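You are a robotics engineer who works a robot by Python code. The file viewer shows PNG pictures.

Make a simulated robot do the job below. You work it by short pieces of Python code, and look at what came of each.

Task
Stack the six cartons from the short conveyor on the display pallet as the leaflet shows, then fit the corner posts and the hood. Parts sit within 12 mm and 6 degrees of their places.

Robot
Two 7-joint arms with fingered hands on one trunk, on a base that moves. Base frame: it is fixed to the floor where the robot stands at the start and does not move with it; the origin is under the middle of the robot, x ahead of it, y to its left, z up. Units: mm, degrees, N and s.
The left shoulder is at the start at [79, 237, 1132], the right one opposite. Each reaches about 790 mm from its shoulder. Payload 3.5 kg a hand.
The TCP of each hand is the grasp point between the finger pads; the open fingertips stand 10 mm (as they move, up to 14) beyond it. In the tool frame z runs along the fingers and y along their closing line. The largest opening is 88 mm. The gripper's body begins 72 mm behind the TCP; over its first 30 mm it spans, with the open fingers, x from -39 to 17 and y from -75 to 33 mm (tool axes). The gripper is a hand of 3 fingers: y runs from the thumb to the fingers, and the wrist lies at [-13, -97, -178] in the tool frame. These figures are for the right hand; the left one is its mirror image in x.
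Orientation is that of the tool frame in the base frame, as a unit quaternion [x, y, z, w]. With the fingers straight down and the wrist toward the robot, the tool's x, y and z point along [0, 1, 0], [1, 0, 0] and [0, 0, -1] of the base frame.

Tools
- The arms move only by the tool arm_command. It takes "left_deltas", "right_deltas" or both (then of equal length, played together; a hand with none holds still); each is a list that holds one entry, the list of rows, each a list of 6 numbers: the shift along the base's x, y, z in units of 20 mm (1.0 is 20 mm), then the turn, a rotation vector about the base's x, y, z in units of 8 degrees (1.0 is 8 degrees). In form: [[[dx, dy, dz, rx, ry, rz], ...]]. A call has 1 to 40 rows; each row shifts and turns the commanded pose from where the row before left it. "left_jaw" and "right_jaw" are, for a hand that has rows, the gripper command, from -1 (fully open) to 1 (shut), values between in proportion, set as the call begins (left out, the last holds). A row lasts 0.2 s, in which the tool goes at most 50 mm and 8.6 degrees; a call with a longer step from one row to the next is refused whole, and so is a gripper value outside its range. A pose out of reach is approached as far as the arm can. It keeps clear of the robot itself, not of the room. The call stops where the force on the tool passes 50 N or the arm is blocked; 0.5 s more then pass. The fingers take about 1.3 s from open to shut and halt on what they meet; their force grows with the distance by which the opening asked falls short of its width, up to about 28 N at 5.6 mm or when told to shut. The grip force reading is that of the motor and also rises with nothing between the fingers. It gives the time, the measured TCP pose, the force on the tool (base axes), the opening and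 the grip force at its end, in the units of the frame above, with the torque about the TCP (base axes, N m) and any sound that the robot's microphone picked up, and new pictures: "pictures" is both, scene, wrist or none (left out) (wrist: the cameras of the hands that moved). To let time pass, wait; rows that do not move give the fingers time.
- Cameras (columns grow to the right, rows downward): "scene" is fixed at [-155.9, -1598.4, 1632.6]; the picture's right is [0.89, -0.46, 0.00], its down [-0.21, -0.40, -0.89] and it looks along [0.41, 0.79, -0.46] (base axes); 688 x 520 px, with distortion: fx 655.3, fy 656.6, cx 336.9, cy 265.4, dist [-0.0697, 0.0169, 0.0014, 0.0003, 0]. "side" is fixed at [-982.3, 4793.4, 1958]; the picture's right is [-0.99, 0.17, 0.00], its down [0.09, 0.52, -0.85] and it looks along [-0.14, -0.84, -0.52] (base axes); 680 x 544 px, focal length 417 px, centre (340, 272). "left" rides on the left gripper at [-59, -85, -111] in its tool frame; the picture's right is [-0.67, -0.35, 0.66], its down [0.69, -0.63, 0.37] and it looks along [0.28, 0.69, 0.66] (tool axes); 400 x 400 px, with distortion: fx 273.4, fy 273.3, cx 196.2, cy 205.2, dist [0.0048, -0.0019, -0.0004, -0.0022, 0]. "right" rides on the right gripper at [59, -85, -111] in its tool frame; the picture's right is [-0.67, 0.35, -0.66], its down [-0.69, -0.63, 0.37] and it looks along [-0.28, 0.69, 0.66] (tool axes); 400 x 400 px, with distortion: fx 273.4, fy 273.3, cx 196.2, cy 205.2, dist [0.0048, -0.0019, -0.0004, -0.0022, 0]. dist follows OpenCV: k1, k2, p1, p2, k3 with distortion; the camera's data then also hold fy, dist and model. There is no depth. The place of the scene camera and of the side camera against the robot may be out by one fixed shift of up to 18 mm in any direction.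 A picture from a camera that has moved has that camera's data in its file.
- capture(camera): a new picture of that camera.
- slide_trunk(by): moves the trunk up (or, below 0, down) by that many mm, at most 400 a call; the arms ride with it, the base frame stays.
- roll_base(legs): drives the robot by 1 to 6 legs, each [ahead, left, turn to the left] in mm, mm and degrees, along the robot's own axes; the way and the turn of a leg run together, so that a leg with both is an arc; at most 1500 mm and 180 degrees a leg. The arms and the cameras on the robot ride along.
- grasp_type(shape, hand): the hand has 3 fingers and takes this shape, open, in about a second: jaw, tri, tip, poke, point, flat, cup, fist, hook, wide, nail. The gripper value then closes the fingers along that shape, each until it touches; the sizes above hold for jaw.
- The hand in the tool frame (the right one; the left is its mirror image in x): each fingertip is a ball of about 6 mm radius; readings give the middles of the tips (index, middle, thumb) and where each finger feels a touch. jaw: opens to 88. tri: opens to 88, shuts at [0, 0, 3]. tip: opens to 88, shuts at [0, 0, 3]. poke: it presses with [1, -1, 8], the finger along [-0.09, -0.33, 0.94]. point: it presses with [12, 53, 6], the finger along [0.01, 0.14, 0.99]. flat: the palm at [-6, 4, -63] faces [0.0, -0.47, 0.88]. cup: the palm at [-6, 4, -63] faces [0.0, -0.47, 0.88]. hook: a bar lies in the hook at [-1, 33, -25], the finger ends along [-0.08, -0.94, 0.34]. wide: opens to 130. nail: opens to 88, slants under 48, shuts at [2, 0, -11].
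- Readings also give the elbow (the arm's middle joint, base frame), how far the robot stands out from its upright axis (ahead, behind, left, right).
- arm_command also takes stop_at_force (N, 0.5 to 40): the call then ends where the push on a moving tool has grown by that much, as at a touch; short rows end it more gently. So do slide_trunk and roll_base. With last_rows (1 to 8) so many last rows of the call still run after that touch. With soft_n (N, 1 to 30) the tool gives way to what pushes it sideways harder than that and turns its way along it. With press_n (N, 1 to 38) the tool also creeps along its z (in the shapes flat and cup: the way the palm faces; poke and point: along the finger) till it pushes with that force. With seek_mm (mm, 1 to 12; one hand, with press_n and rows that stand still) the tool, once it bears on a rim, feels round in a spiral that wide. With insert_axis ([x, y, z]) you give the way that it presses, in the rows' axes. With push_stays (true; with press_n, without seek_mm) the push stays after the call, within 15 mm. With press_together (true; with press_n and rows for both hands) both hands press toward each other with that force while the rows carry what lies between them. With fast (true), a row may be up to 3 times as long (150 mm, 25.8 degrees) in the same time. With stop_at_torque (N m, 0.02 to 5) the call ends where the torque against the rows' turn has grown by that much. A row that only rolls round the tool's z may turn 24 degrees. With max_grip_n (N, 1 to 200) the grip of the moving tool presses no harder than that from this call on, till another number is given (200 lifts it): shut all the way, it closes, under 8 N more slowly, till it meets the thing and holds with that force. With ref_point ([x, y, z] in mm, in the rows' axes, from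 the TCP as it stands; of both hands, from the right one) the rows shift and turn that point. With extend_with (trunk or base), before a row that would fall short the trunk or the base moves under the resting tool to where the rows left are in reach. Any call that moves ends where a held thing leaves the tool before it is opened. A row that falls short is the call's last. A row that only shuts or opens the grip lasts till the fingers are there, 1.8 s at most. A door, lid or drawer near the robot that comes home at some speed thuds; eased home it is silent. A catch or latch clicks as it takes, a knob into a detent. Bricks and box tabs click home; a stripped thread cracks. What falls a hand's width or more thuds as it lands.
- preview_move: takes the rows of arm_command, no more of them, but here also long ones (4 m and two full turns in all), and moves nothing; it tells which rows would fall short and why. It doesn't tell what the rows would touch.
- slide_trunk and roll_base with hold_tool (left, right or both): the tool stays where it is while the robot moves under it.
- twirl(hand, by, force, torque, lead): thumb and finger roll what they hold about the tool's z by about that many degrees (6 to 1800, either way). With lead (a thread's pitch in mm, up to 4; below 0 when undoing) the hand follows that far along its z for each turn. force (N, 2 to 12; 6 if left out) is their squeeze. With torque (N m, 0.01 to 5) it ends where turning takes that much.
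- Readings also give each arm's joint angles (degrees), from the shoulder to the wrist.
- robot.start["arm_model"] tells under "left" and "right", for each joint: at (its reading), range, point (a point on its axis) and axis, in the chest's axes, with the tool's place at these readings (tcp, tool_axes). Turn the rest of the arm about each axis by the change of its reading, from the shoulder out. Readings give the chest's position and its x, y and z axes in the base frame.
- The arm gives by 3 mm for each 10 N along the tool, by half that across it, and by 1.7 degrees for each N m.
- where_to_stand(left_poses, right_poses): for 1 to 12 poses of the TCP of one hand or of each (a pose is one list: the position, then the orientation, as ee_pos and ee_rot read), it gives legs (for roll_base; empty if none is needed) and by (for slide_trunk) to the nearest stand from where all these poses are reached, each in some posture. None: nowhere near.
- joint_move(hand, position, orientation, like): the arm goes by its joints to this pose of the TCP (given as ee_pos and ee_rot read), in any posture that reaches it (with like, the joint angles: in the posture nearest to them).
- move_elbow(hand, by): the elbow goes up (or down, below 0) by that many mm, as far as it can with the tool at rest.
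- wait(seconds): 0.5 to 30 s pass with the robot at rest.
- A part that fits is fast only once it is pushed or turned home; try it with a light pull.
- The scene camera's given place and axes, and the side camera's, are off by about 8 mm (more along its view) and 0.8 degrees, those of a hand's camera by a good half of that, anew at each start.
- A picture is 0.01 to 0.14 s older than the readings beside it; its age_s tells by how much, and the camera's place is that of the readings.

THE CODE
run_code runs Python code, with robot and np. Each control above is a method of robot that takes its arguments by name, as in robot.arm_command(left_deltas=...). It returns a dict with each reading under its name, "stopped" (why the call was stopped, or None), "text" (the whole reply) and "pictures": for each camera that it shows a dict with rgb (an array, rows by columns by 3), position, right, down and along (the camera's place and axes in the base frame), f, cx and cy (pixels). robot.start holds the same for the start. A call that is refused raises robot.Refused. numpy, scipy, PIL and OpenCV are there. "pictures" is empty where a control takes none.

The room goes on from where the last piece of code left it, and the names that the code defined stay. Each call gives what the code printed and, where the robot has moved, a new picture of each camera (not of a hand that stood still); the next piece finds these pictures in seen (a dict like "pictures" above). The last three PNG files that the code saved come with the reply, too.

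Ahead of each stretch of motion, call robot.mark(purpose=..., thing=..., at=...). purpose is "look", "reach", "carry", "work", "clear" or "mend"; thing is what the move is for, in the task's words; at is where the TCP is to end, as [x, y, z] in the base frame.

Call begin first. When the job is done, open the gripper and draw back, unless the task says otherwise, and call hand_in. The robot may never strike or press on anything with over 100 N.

Request:
begin()

```text
The code runs in /workdir/runs/start0.
time_s: 0.0
left_ee_pos: [549.8, 193.6, 1040.0]
left_ee_rot: [0.707, 0.707, 0.0, -0.001]
left_ft_force: [-1.1, -0.2, 0.2]
left_ft_torque: [0.0, -0.03, 0.0]
left_opening: 87.8
left_grip_force: 0.0
left_shape: jaw
left_fingertips: [[-5.3, 48.9, 1.6], [8.9, 49.7, 2.9], [-0.1, -49.8, 0.9]]
left_joint angles: [68.8, -13.3, 29.9, 110.5, 43.9, -162.1, 51.2]
left_elbow: [311.8, 124.5, 978.1]
right_ee_pos: [283.2, -515.8, 959.0]
right_ee_rot: [0.707, 0.707, 0.0, -0.001]
right_ft_force: [-0.2, -0.2, -0.3]
right_ft_torque: [0.03, 0.04, -0.03]
right_opening: 87.3
right_grip_force: 0.1
right_shape: jaw
right_fingertips: [[4.9, 48.9, 2.1], [-8.8, 51.2, 3.0], [0.7, -49.7, 0.7]]
right_joint angles: [-36.4, 57.4, 60.0, 126.0, 108.1, -88.4, 25.6]
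right_elbow: [-84.0, -496.2, 1039.6]
trunk travel left (down, up): [-206.0, 248.0]
robot x, y, heading: [3.7, -2.6, -0.1]
stands out: [613.0, 230.0, 317.0, 585.0]
chest position: [22.2, -1.5, 1128.1]
chest axes: [[0.9863, 0.0003, -0.1647], [0.0, 1.0, 0.0016], [0.1647, -0.0016, 0.9863]]
at 0 s; pictures: scene, right, left, side
```

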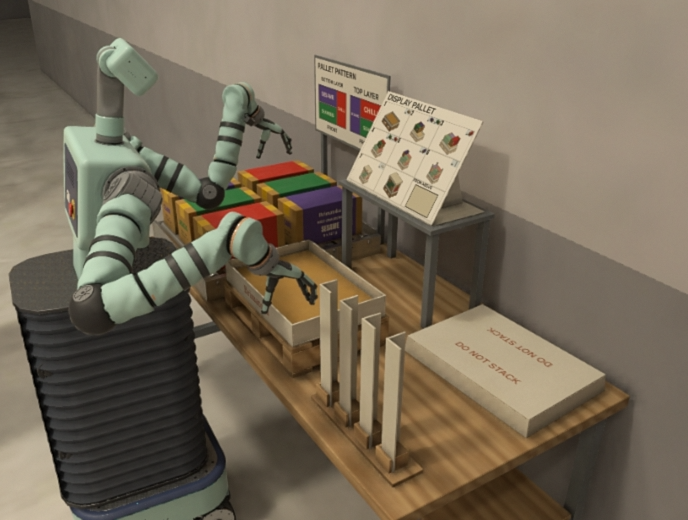

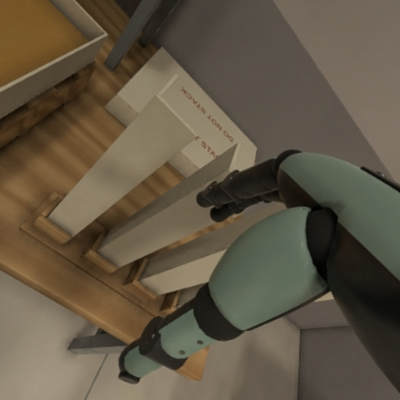

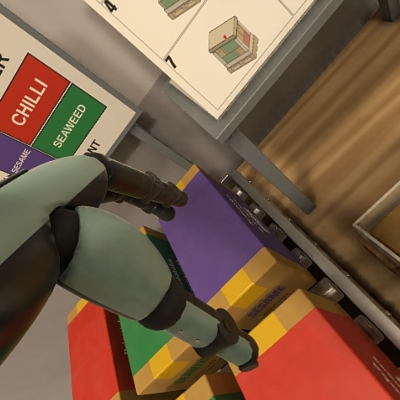

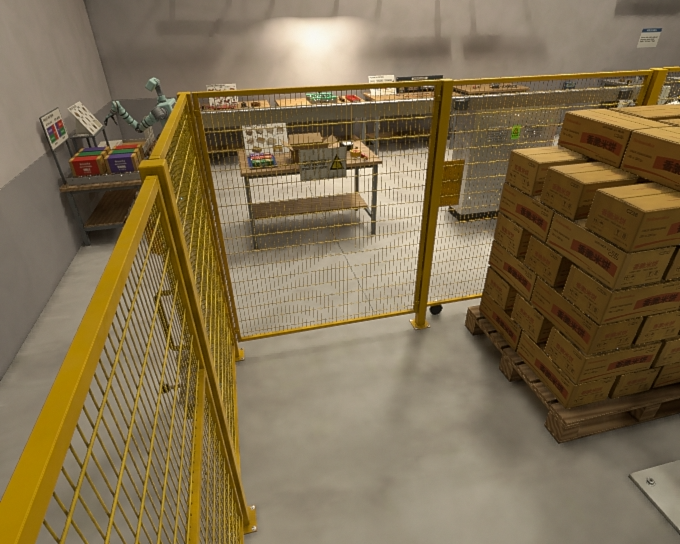

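```python
import numpy as np, cv2
from PIL import Image
print(robot.start.keys())
for k,v in robot.start['pictures'].items():
    print(k,{a:b for a,b in v.items() if a!='rgb'})
print(robot.start['arm_model'])
def crop(rgb,box,s,name):
    x0,y0,x1,y1=box
    im=cv2.resize(rgb[y0:y1,x0:x1],None,fx=s,fy=s,interpolation=cv2.INTER_CUBIC)
    Image.fromarray(im).save(name)
P0=robot.start['pictures']
crop(P0['scene']['rgb'],(300,45,500,245),5,'a.png')
crop(P0['scene']['rgb'],(140,140,420,380),4,'b.png')
crop(P0['scene']['rgb'],(290,260,640,500),3,'c.png')
```

```text
dict_keys(['stopped', 'text', 'time_s', 'left_ee_pos', 'left_ee_rot', 'left_ft_force', 'left_ft_torque', 'left_opening', 'left_grip_force', 'left_shape', 'left_fingertips', 'left_joint angles', 'left_elbow', 'right_ee_pos', 'right_ee_rot', 'right_ft_force', 'right_ft_torque', 'right_opening', 'right_grip_force', 'right_shape', 'right_fingertips', 'right_joint angles', 'right_elbow', 'trunk travel left (down, up)', 'robot x, y, heading', 'stands out', 'chest position', 'chest axes', 'pictures', 'arm_model'])
scene {'position': array([ -155.9, -1598.4,  1632.6]), 'right': array([ 0.8855, -0.4646,  0.    ]), 'down': array([-0.2121, -0.4042, -0.8897]), 'along': array([ 0.4134,  0.7879, -0.4565]), 'f': 655.3, 'cx': 336.9, 'cy': 265.4, 'fy': 656.6, 'dist': array([-0.0697,  0.0169,  0.0014,  0.0003,  0.    ]), 'model': 'radial', 'age_s': 0.087}
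right {'position': array([ 199.8, -458.4, 1070.4]), 'right': array([ 0.3499, -0.6704,  0.6543]), 'down': array([-0.6298, -0.6854, -0.3655]), 'along': array([ 0.6935, -0.2843, -0.6621]), 'f': 273.4, 'cx': 196.2, 'cy': 205.2, 'fy': 273.3, 'dist': array([ 0.0048, -0.0019, -0.0004, -0.0022,  0.    ]), 'model': 'radial', 'age_s': 0.08}
left {'position': array([ 464.9,  134.5, 1151.4]), 'right': array([-0.3489, -0.6681, -0.6572]), 'down': array([-0.6295,  0.6865, -0.3637]), 'along': array([ 0.6943,  0.2868, -0.6601]), 'f': 273.4, 'cx': 196.2, 'cy': 205.2, 'fy': 273.3, 'dist': array([ 0.0048, -0.0019, -0.0004, -0.0022,  0.    ]), 'model': 'radial', 'age_s': 0.072}
side {'position': array([-982.3, 4793.4, 1958. ]), 'right': array([-0.9861,  0.166 ,  0.    ]), 'down': array([ 0.0869,  0.516 , -0.8522]), 'along': array([-0.1415, -0.8403, -0.5233]), 'f': 417.3, 'cx': 340.0, 'cy': 272.0, 'age_s': 0.076}
{'left': {'at': [68.76, -13.32, 29.86, 110.53, 43.87, -162.1, 51.16], 'range': [[-66.0, 170.0], [-23.0, 147.0], [-147.0, 147.0], [2.0, 144.0], [-164.0, 164.0], [-164.0, 164.0], [-172.0, 172.0]], 'point': [[37.5, 174.8, 0.6], [56.1, 238.5, 12.7], [128.7, 202.9, -27.6], [314.0, 125.7, -98.1], [362.4, 146.8, -18.0], [407.4, 209.9, 160.2], [447.3, 209.8, 122.4]], 'axis': [[0.0004, -0.9558, -0.294], [0.3603, -0.2741, 0.8916], [-0.8039, 0.3936, 0.4459], [-0.231, -0.8975, 0.3758], [-0.2314, -0.3245, -0.9172], [-0.8271, -0.5432, -0.1445], [-0.7259, 0.0015, 0.6878]], 'slides': [False, False, False, False, False, False, False], 'tcp': [532.4, 196.8, 1.0], 'tool_axes': [[0.0002, 1.0, -0.002], [0.9862, 0.0001, 0.1658], [0.1658, -0.002, -0.9862]]}, 'right': {'at': [-36.36, 57.42, 59.98, 125.97, 108.14, -88.36, 25.59], 'range': [[-66.0, 170.0], [-23.0, 147.0], [-147.0, 147.0], [2.0, 144.0], [-164.0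, 164.0], [-164.0, 164.0], [-172.0, 172.0]], 'point': [[37.4, -171.2, 1.2], [25.6, -237.4, 5.0], [-15.2, -309.6, -30.8], [-89.3, -495.0, -104.4], [-8.8, -524.0, -61.0], [158.2, -524.9, 38.5], [198.1, -525.0, 0.7]], 'axis': [[-0.0009, -0.9549, 0.2971], [-0.8065, 0.1763, 0.5644], [-0.4519, -0.7993, -0.3961], [-0.5075, -0.1348, 0.851], [0.8592, -0.0044, 0.5117], [0.6202, -0.7813, -0.0706], [0.7259, -0.0018, -0.6878]], 'slides': [False, False, False, False, False, False, False], 'tcp': [283.2, -512.6, -120.8], 'tool_axes': [[0.0002, 1.0, -0.0024], [0.9862, 0.0002, 0.1657], [0.1657, -0.0024, -0.9862]]}}
at 0 s; pictures: a.png, b.png, c.png
```

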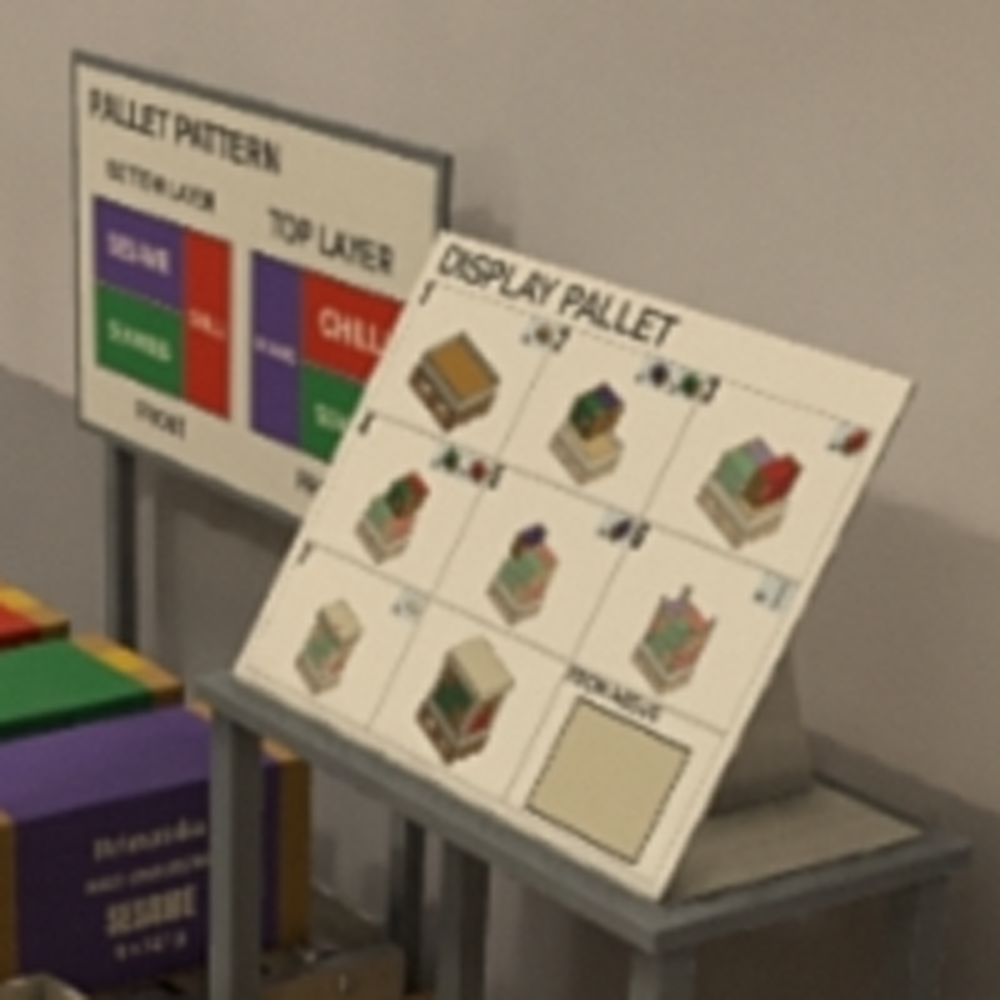

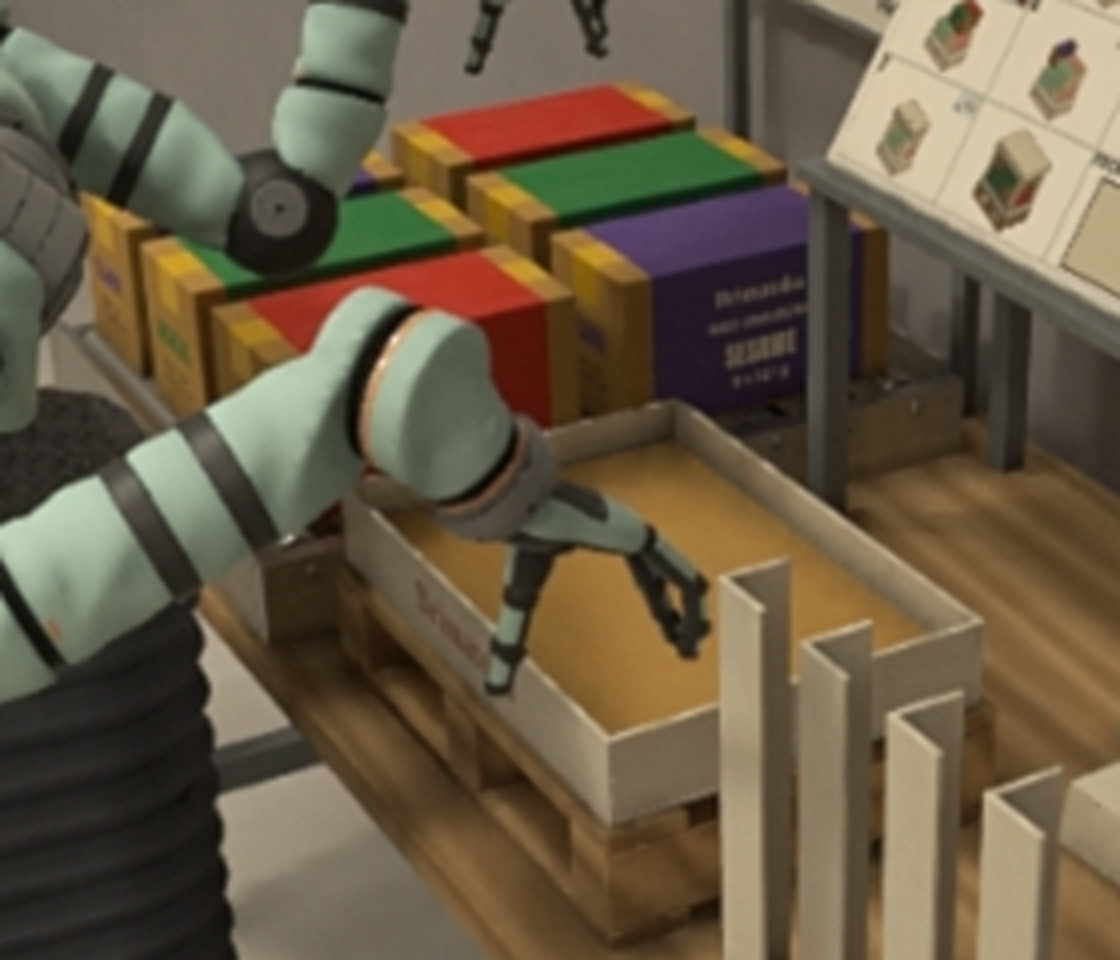

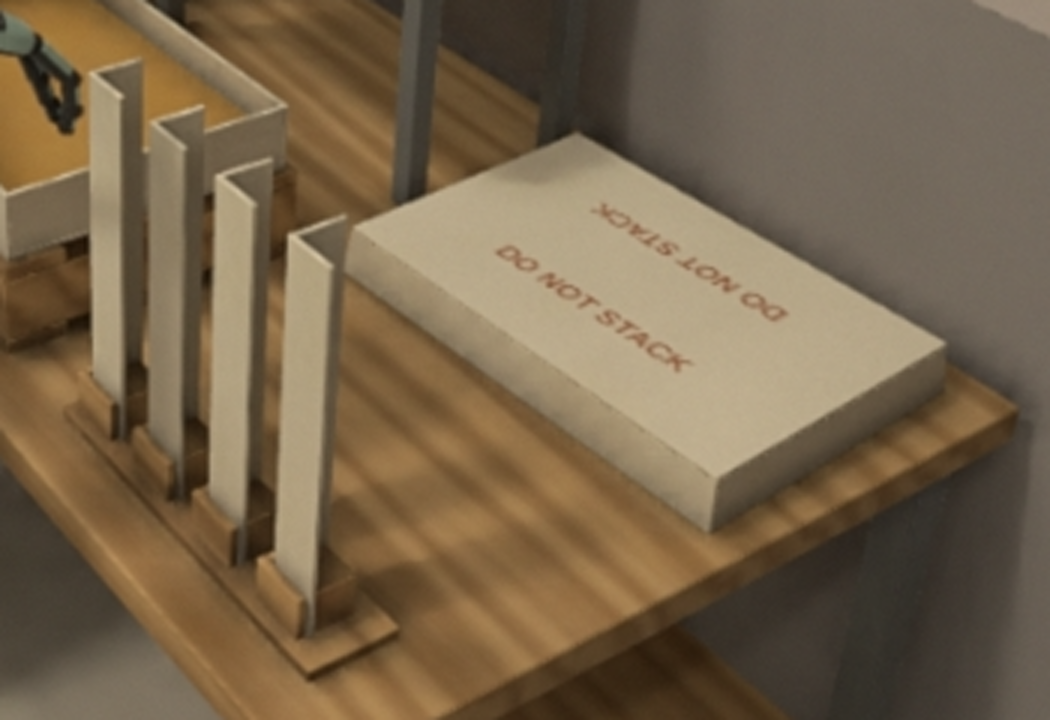

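```python
def cap(c,n=6):
    L=[]
    for i in range(n):
        r=robot.capture(camera=c)
        p=r['pictures'][c]
        L.append(p['rgb'].astype(np.float32))
    p=dict(p); p['rgb']=np.clip(np.mean(L,0)+.5,0,255).astype(np.uint8)
    return p
S0=cap('scene',10); L0=cap('left'); R0=cap('right'); D0=cap('side')
crop(D0['rgb'],(20,60,200,250),6,'a.png')
crop(L0['rgb'],(0,0,400,400),3,'b.png')
crop(R0['rgb'],(0,0,400,400),3,'c.png')
r=robot.capture(camera='scene'); print(r['text'])
```

```text
taken
at 0 s; pictures: a.png, b.png, c.png
```

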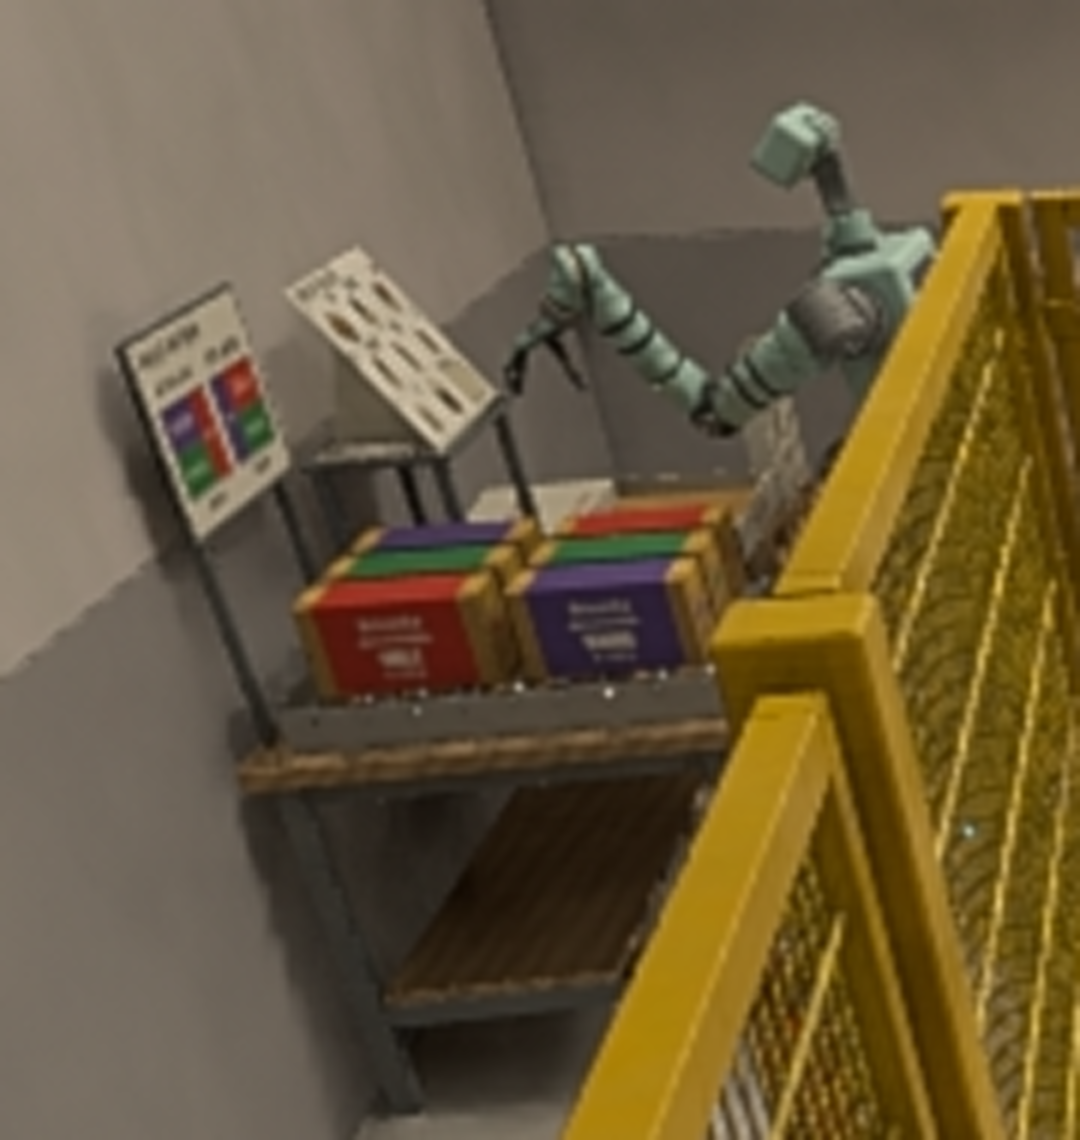

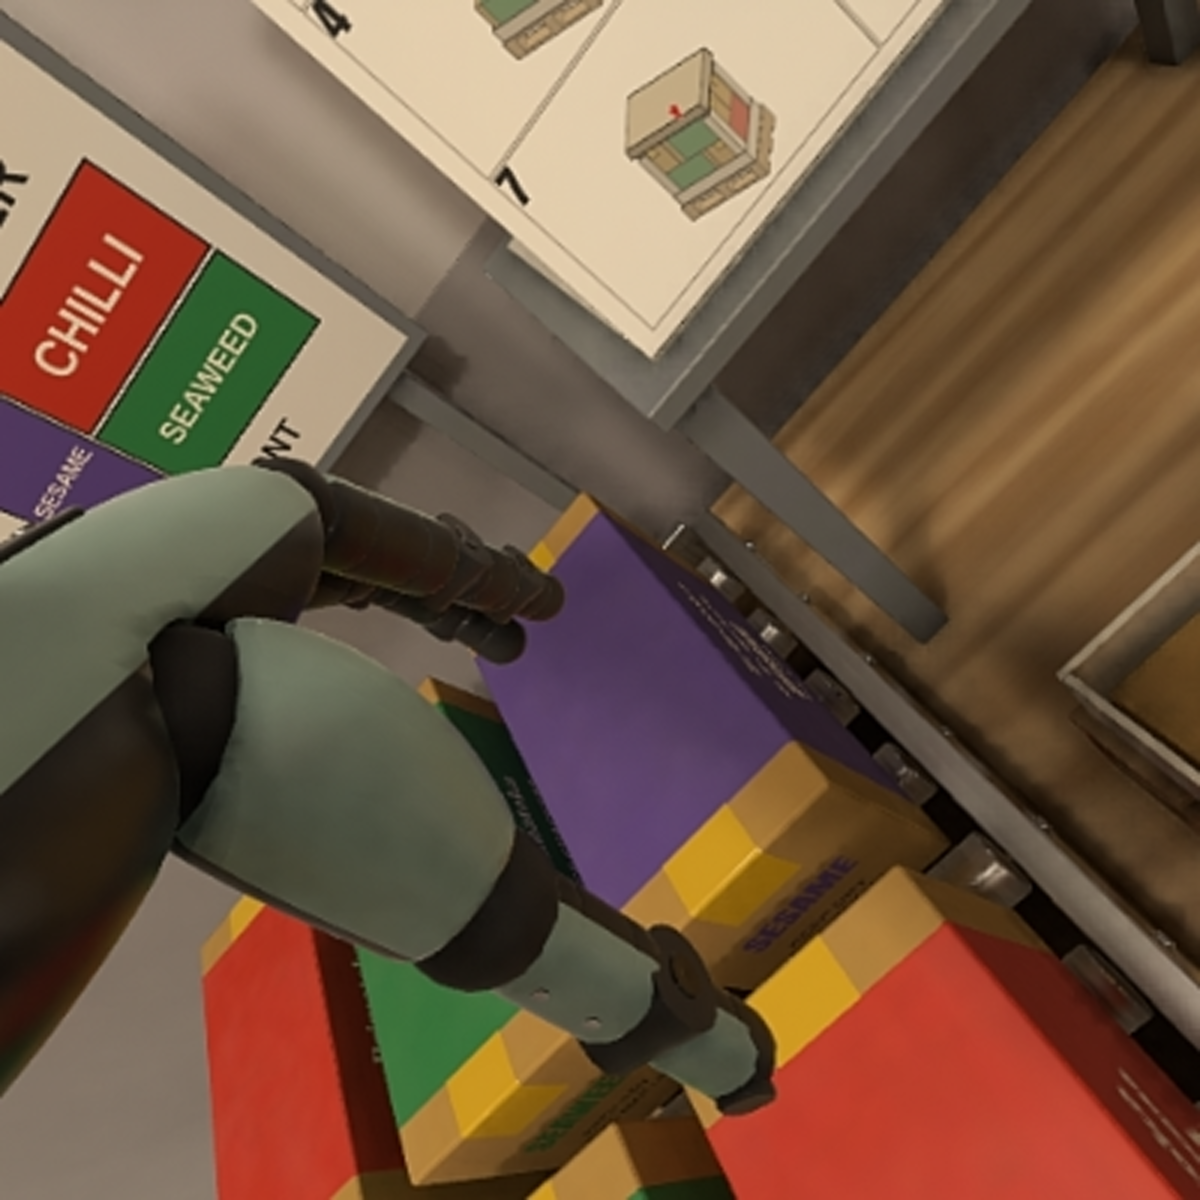

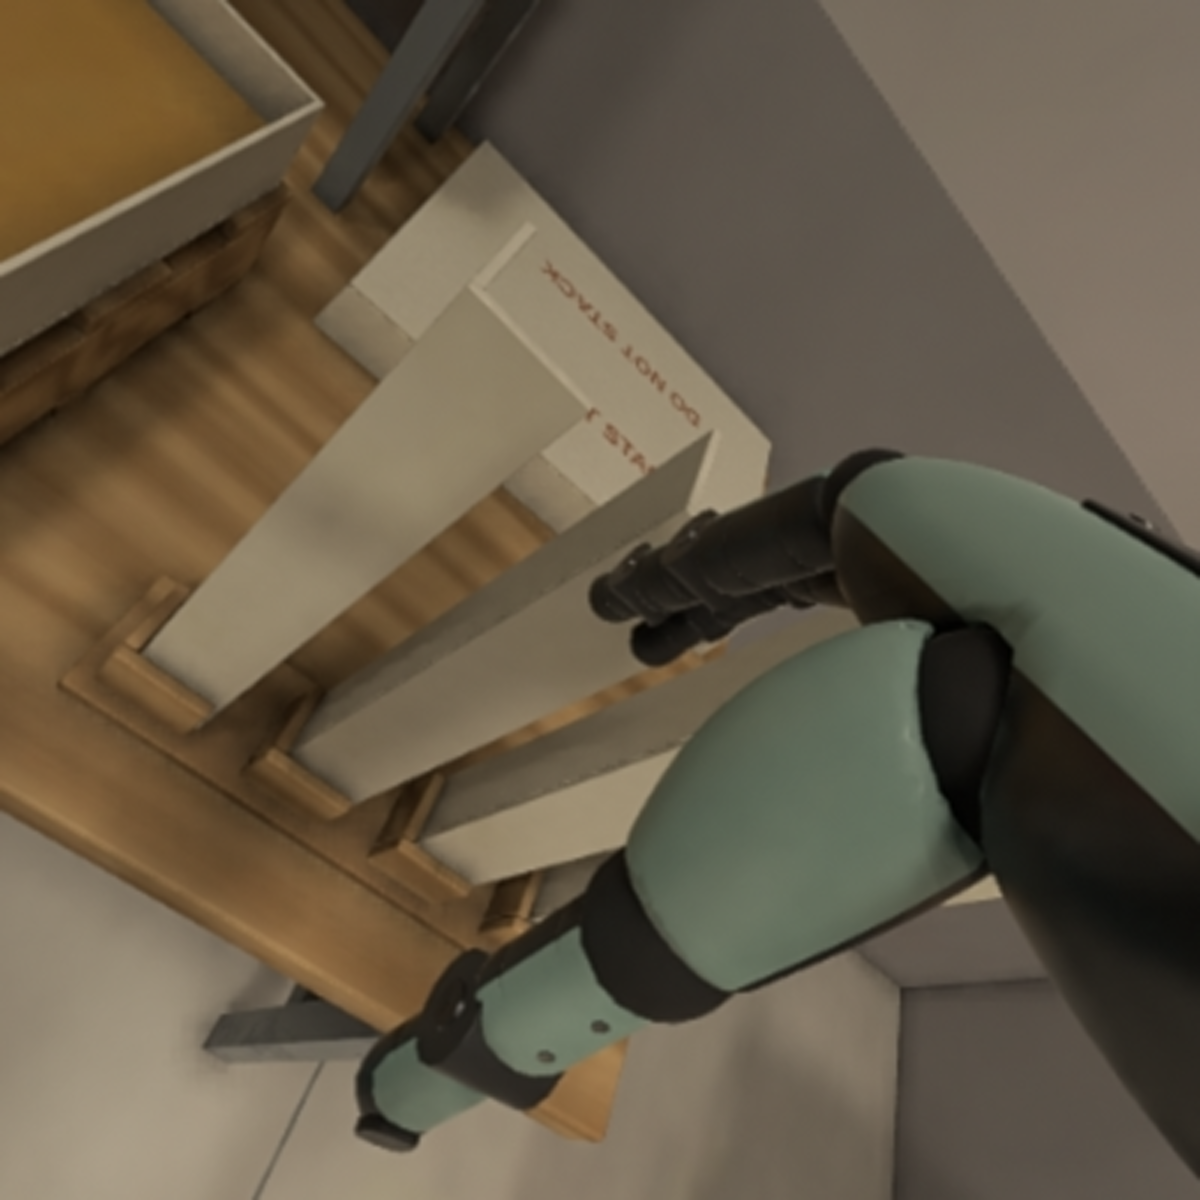

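```python
from scipy.spatial.transform import Rotation as Rot
from scipy.optimize import least_squares
def Kd(p):
    K=np.array([[p['f'],0,p['cx']],[0,p.get('fy',p['f']),p['cy']],[0,0,1.]])
    return K,np.array(p.get('dist',np.zeros(5)),float)
def Rm(p): return np.array([p['right'],p['down'],p['along']],float)
def ray(p,uv):
    K,d=Kd(p)
    n=cv2.undistortPoints(np.array([[uv]],float),K,d)[0,0]
    v=Rm(p).T@np.array([n[0],n[1],1]); return v/np.linalg.norm(v)
def proj(p,X):
    K,d=Kd(p); X=np.atleast_2d(np.array(X,float))
    c=(X-p['position'])@Rm(p).T
    return cv2.projectPoints(c,np.zeros(3),np.zeros(3),K,d)[0][:,0]
def atz(p,uv,z):
    v=ray(p,uv); return p['position']+v*(z-p['position'][2])/v[2]
def tri(obs):
    A=np.zeros((3,3));b=np.zeros(3)
    for p,uv in obs:
        v=ray(p,uv);M=np.eye(3)-np.outer(v,v);A+=M;b+=M@p['position']
    X=np.linalg.solve(A,b)
    return X.round(1),[ (proj(p,X)[0]-uv).round(1) for p,uv in obs]
def un(U,V,s,x0=0,y0=0): return np.array([(U+.5)/s-.5+x0,(V+.5)/s-.5+y0])
sb=lambda U,V:un(U,V,4,140,140); sc=lambda U,V:un(U,V,3,290,260); h=lambda U,V:un(U,V,3)
print('tray BR',tri([(S0,sb(980,620)),(R0,h(322,102))]))
print('tray BL',tri([(S0,sb(672,401)),(L0,h(1060,675))]))
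print('post1 corner',tri([(S0,sb(721,576)),(R0,h(471,288))]))
print('post1 +x end',tri([(S0,sb(789,560)),(R0,h(530,226))]))
print('post1 -y end',tri([(S0,sb(761,607)),(R0,h(590,403))]))
print('hood BL',tri([(S0,sc(578,132)),(R0,h(487,141))]))
print('hood FL',tri([(S0,sc(355,227)),(R0,h(353,284))]))
print('hood BR',tri([(S0,sc(945,344)),(R0,h(770,445))]))
print('purple back near top x- y-',tri([(S0,sb(648,277)),(L0,h(795,742))]))
print('purple corner',tri([(S0,sb(615,283)),(L0,h(830,783))]))
print('red corner x+ y-',tri([(S0,sb(574,293)),(L0,h(903,866))]))
print('stand leg',tri([(S0,sc(408,200)),(R0,h(332,208))]))
crop(S0['rgb'],(145,145,385,285),5,'a.png')
crop(S0['rgb'],(375,85,495,235),8,'b.png')
```

```text
tray BR (array([ 684.7, -278.8,  745.9]), [array([ 0.3, -0.9]), array([-0.6,  1.5])])
tray BL (array([635.5, 115.8, 754.5]), [array([-0.9,  0.4]), array([-1.3, -2. ])])
post1 corner (array([ 410.1, -438.3,  925.9]), [array([ 0.2, -0.4]), array([-0.6,  1.1])])
post1 +x end (array([ 455.1, -435.5,  925.7]), [array([ 0.4, -1.3]), array([-1.6,  3.1])])
post1 -y end (array([ 411.5, -485. ,  929.1]), [array([ 0.2, -0.5]), array([-0.8,  1.2])])
hood BL (array([1018.4, -301.5,  638. ]), [array([ 0.2, -1. ]), array([-0.4,  1.1])])
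hood FL (array([ 724.1, -343.7,  636.3]), [array([-0.,  0.]), array([0., 0.])])
hood BR (array([1061.5, -735.1,  645.5]), [array([ 0.3, -1.2]), array([-0.5,  0.8])])
purple back near top x- y- (array([663.5, 219.5, 816.6]), [array([-1.1,  0.6]), array([-1.6, -2.6])])
purple corner (array([634.1, 216.7, 819. ]), [array([-0.7,  0.4]), array([-1. , -1.8])])
red corner x+ y- (array([591.2, 211.1, 819.6]), [array([-1.9,  0.7]), array([-2.5, -5.3])])
stand leg (array([ 836.2, -269.9,  587.8]), [array([-0.4,  0.8]), array([ 0.6, -0.9])])
at 0 s; pictures: a.png, b.png
```

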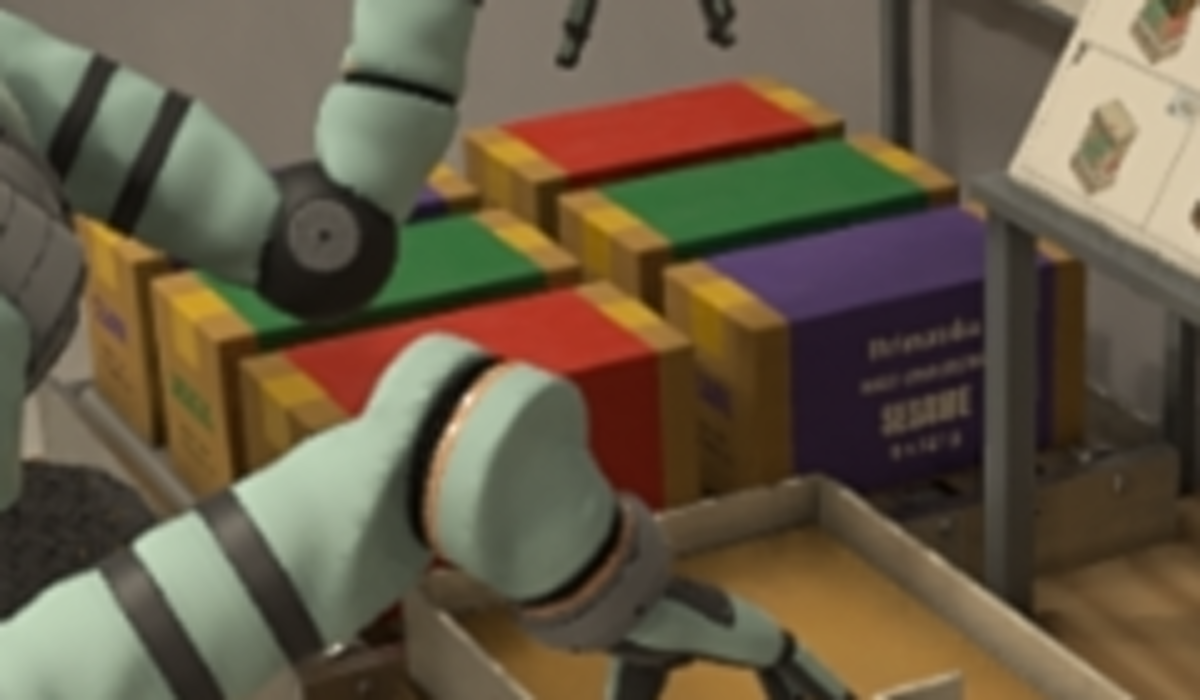

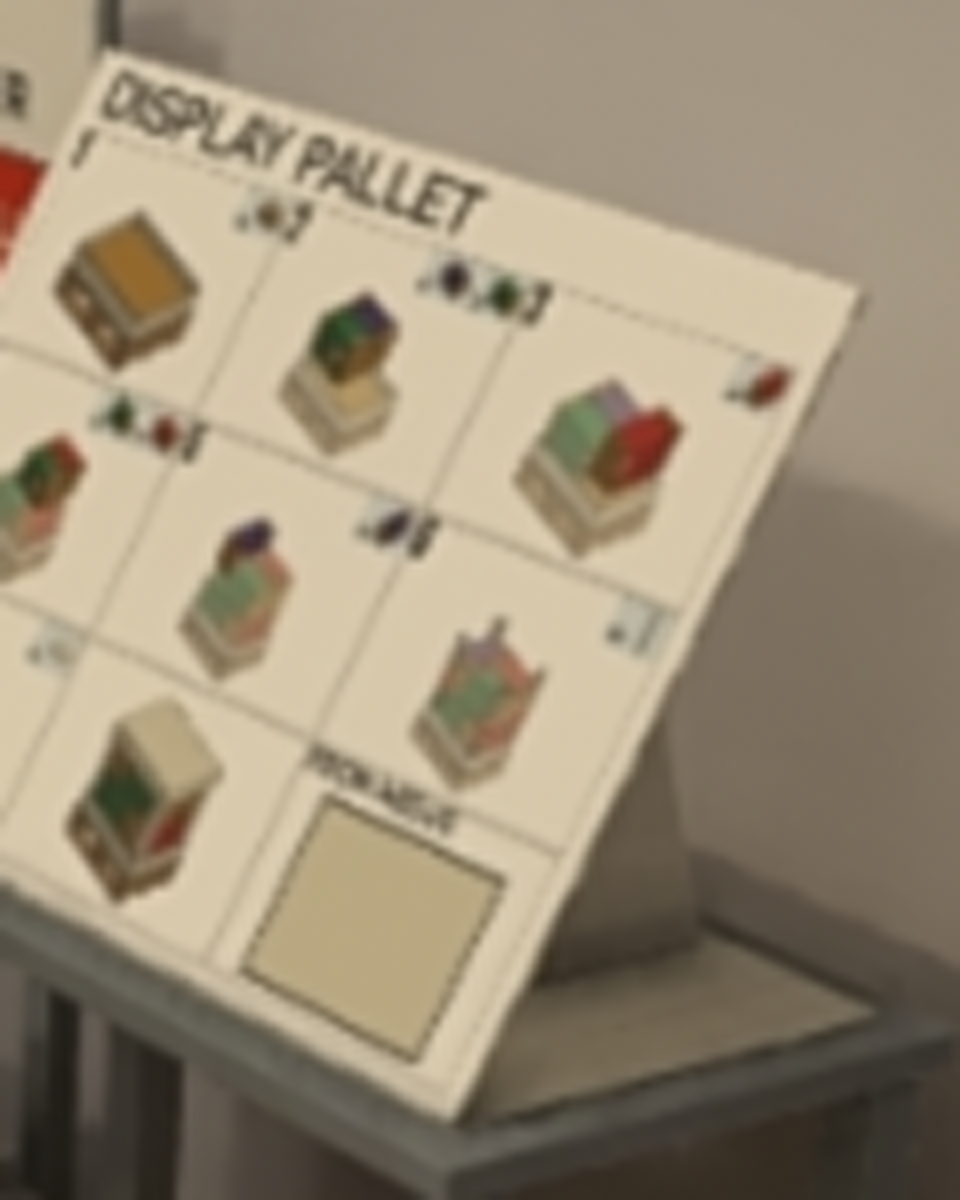

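```python
sa=lambda U,V:un(U,V,5,145,145)
pts={'PB':[(664,268),(758,329),(1083,260),(975,202)],'GB':[(558,194),(640,256),(958,185),(876,134)],'RB':[(465,134),(538,184),(843,122),(770,76)],
'RF':[(240,362),(695,344),(605,281)],'GF':[(152,279),(225,339),(580,265),(500,208)],'PF':[(135,267),(478,194)]}
for k,v in pts.items():
    X=np.array([atz(S0,sa(*q),818) for q in v]); print(k,X[:,:2].round(0).tolist(),np.linalg.norm(np.diff(X,axis=0),axis=1).round(0))
for n,q in dict(FR=(609,738),BR=(980,620),BL=(672,401),FL=(345,478)).items(): print(n,atz(S0,sb(*q),749).round(0))
def vert(p,uv,xy):
    v=ray(p,uv); d=np.array(xy)-p['position'][:2]; t=d@v[:2]/(v[:2]@v[:2]); return p['position']+t*v
FR=atz(S0,sb(609,738),749)
print('tray bottom',vert(S0,sb(611,826),FR[:2]),'pallet bottom',vert(S0,sb(611,943),FR[:2]))
BL=atz(S0,sb(672,401),749); print('tray floor',vert(S0,sb(672,441),BL[:2]))
c=atz(S0,sa(758,329),818); print('carton bottom',vert(S0,sa(1083,447),atz(S0,sa(1083,260),818)[:2]))
for n,q in dict(FL=(355,227),BL=(578,132),BR=(945,344),FR=(717,478)).items(): print('hood',n,atz(S0,sc(*q),640).round(0))
print(vert(S0,sc(711,533),atz(S0,sc(717,478),640)[:2]))
# leaflet rectify
src=np.float32([un(108,48,8,375,85),un(862,290,8,375,85),un(455,1122,8,375,85),un(232,672,5,300,45)])
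H=cv2.getPerspectiveTransform(src,np.float32([[0,0],[1200,0],[1200,900],[0,900]]))
Image.fromarray(cv2.warpPerspective(S0['rgb'],H,(1200,900),flags=cv2.INTER_LANCZOS4)).save('a.png')
```

```text
PB [[635.0, 345.0], [646.0, 216.0], [895.0, 225.0], [883.0, 361.0]] [130. 249. 136.]
GB [[625.0, 517.0], [629.0, 374.0], [889.0, 398.0], [886.0, 527.0]] [143. 261. 129.]
RB [[611.0, 674.0], [619.0, 543.0], [876.0, 564.0], [874.0, 693.0]] [131. 258. 129.]
RF [[331.0, 322.0], [600.0, 212.0], [590.0, 342.0]] [291. 130.]
GF [[319.0, 491.0], [333.0, 364.0], [586.0, 378.0], [577.0, 509.0]] [128. 254. 132.]
PF [[315.0, 519.0], [573.0, 544.0]] [260.]
FR [ 394. -307.  749.]
BR [ 678. -287.  749.]
BL [644. 128. 749.]
FL [367. 119. 749.]
tray bottom [ 393.04030113 -306.43745555  682.67899049] pallet bottom [ 390.31902514 -305.28990601  590.59238853]
tray floor [643.65396212 128.4547713  713.57547071]
carton bottom [897.06157225 224.24045159 677.60550588]
hood FL [ 721. -348.  640.]
hood BL [1012. -308.  640.]
hood BR [1064. -733.  640.]
hood FR [ 775. -771.  640.]
[ 776.73941852 -773.06552489  586.01284687]
at 0 s; pictures: a.png
```

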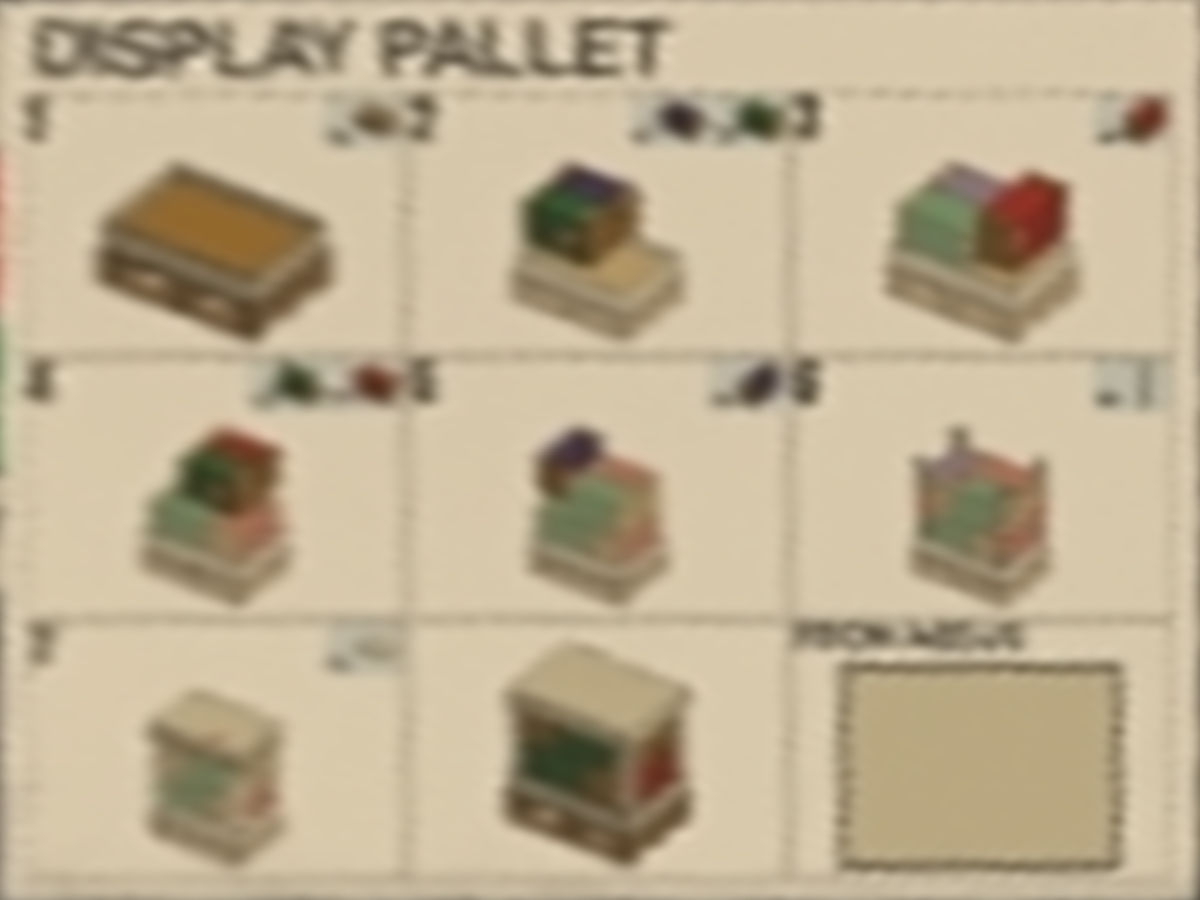

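```python
def grid(rgb,box,s,name,step=10,marks=None):
    x0,y0,x1,y1=box
    im=cv2.resize(rgb[y0:y1,x0:x1],None,fx=s,fy=s,interpolation=cv2.INTER_CUBIC).copy()
    if marks is not None:
        for u,v in marks:
            cv2.drawMarker(im,(int(round((u-x0+.5)*s-.5)),int(round((v-y0+.5)*s-.5))),(0,255,255),cv2.MARKER_CROSS,12,1)
    Image.fromarray(im).save(name)
def tips(st,hand):
    R=Rot.from_quat(st[hand+'_ee_rot']).as_matrix()
    return np.array(st[hand+'_fingertips'])@R.T+st[hand+'_ee_pos']
st=robot.start
grid(L0['rgb'],(120,200,350,400),5,'a.png',marks=proj(L0,tips(st,'left')))
grid(S0['rgb'],(240,120,330,180),10,'b.png',marks=proj(S0,tips(st,'left')))
grid(S0['rgb'],(250,270,340,330),10,'c.png',marks=proj(S0,tips(st,'right')))
print(proj(L0,tips(st,'left'))*3,proj(R0,tips(st,'right'))*3)
def ortho(p,z,xr,yr,s=2):
    xs=np.arange(xr[1],xr[0],-1/s); ys=np.arange(yr[1],yr[0],-1/s)
    Y,X=np.meshgrid(ys,xs); P=np.c_[X.ravel(),Y.ravel(),np.full(X.size,z)]
    c=(P-p['position'])@Rm(p).T
    K,d=Kd(p); x=c[:,0]/c[:,2]; y=c[:,1]/c[:,2]; r2=x*x+y*y
    k=1+d[0]*r2+d[1]*r2*r2
    xd=x*k+2*d[2]*x*y+d[3]*(r2+2*x*x); yd=y*k+d[2]*(r2+2*y*y)+2*d[3]*x*y
    u=K[0,0]*xd+K[0,2]; v=K[1,1]*yd+K[1,2]
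    bad=(c[:,2]<1)|(r2>2.5); u[bad]=-10; v[bad]=-10
    im=cv2.remap(p['rgb'],u.reshape(X.shape).astype(np.float32),v.reshape(X.shape).astype(np.float32),cv2.INTER_CUBIC)
    return im
def ortho_save(p,z,xr,yr,s,name,step=50):
    im=ortho(p,z,xr,yr,s).copy()
    for x in range(int(np.ceil(xr[0]/step)*step),int(xr[1]),step):
        r=int(round((xr[1]-x)*s)); cv2.line(im,(0,r),(12,r),(0,255,255),1); cv2.putText(im,str(x),(14,r+4),0,.4,(0,255,255),1)
        for y in range(int(np.ceil(yr[0]/step)*step),int(yr[1]),step):
            cv2.drawMarker(im,(int(round((yr[1]-y)*s)),r),(0,255,255),cv2.MARKER_CROSS,6,1)
    for y in range(int(np.ceil(yr[0]/step)*step),int(yr[1]),step):
        c=int(round((yr[1]-y)*s)); cv2.line(im,(c,0),(c,12),(0,255,255),1); cv2.putText(im,str(y),(c-12,24),0,.4,(0,255,255),1)
    Image.fromarray(im).save(name)
```

```text
[[ 551.31850668  587.96905337]
 [ 513.52192101  631.04380513]
 [ 745.1196851  1036.40869061]] [[ 620.97693985  589.30904422]
 [ 660.84428926  626.26477756]
 [ 418.17698137 1038.84843699]]
at 0 s; pictures: a.png, b.png, c.png
```

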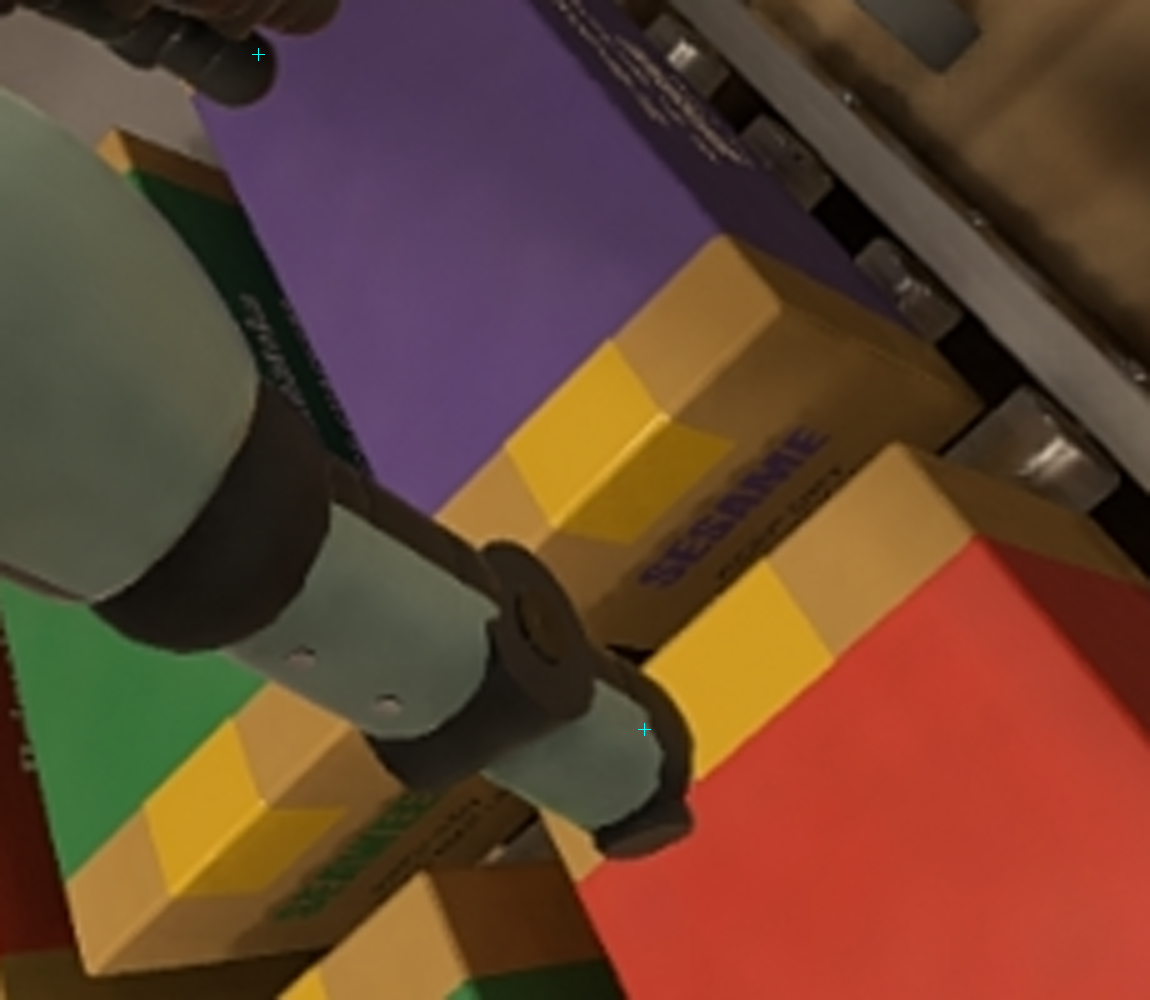

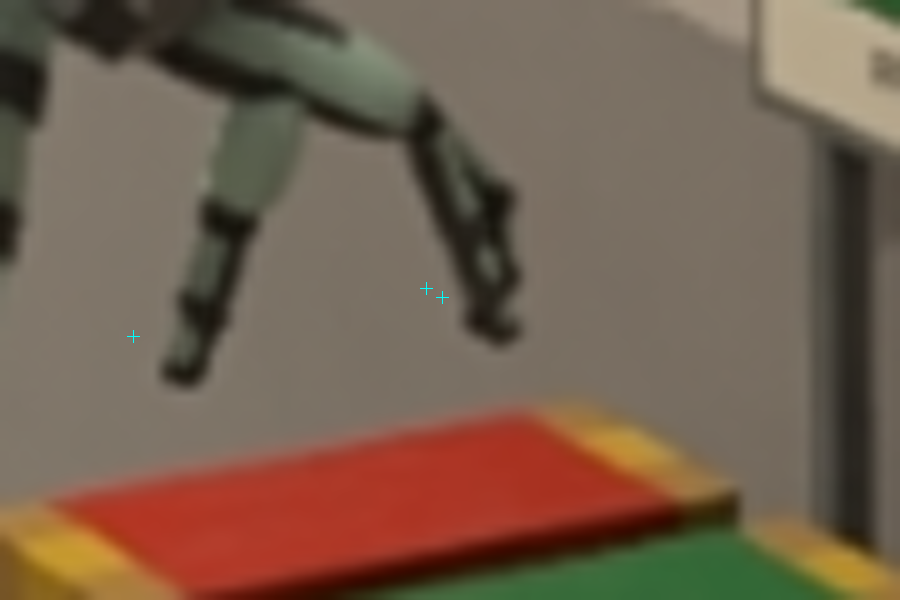

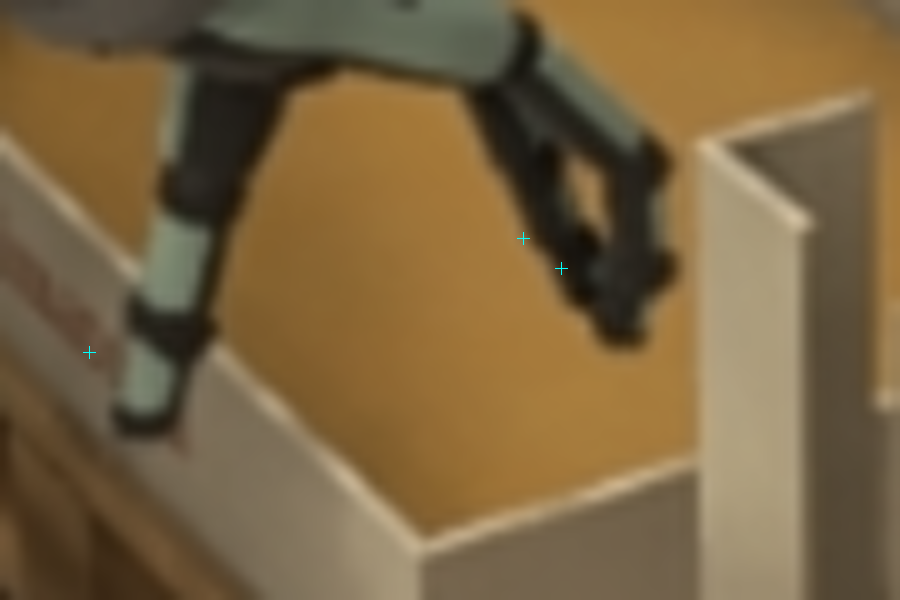

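```python
ortho_save(L0,818,(400,950),(150,720),2,'a.png')
ortho_save(S0,818,(280,950),(150,720),1.6,'b.png')
```

```text
at 0 s; pictures: a.png, b.png
```

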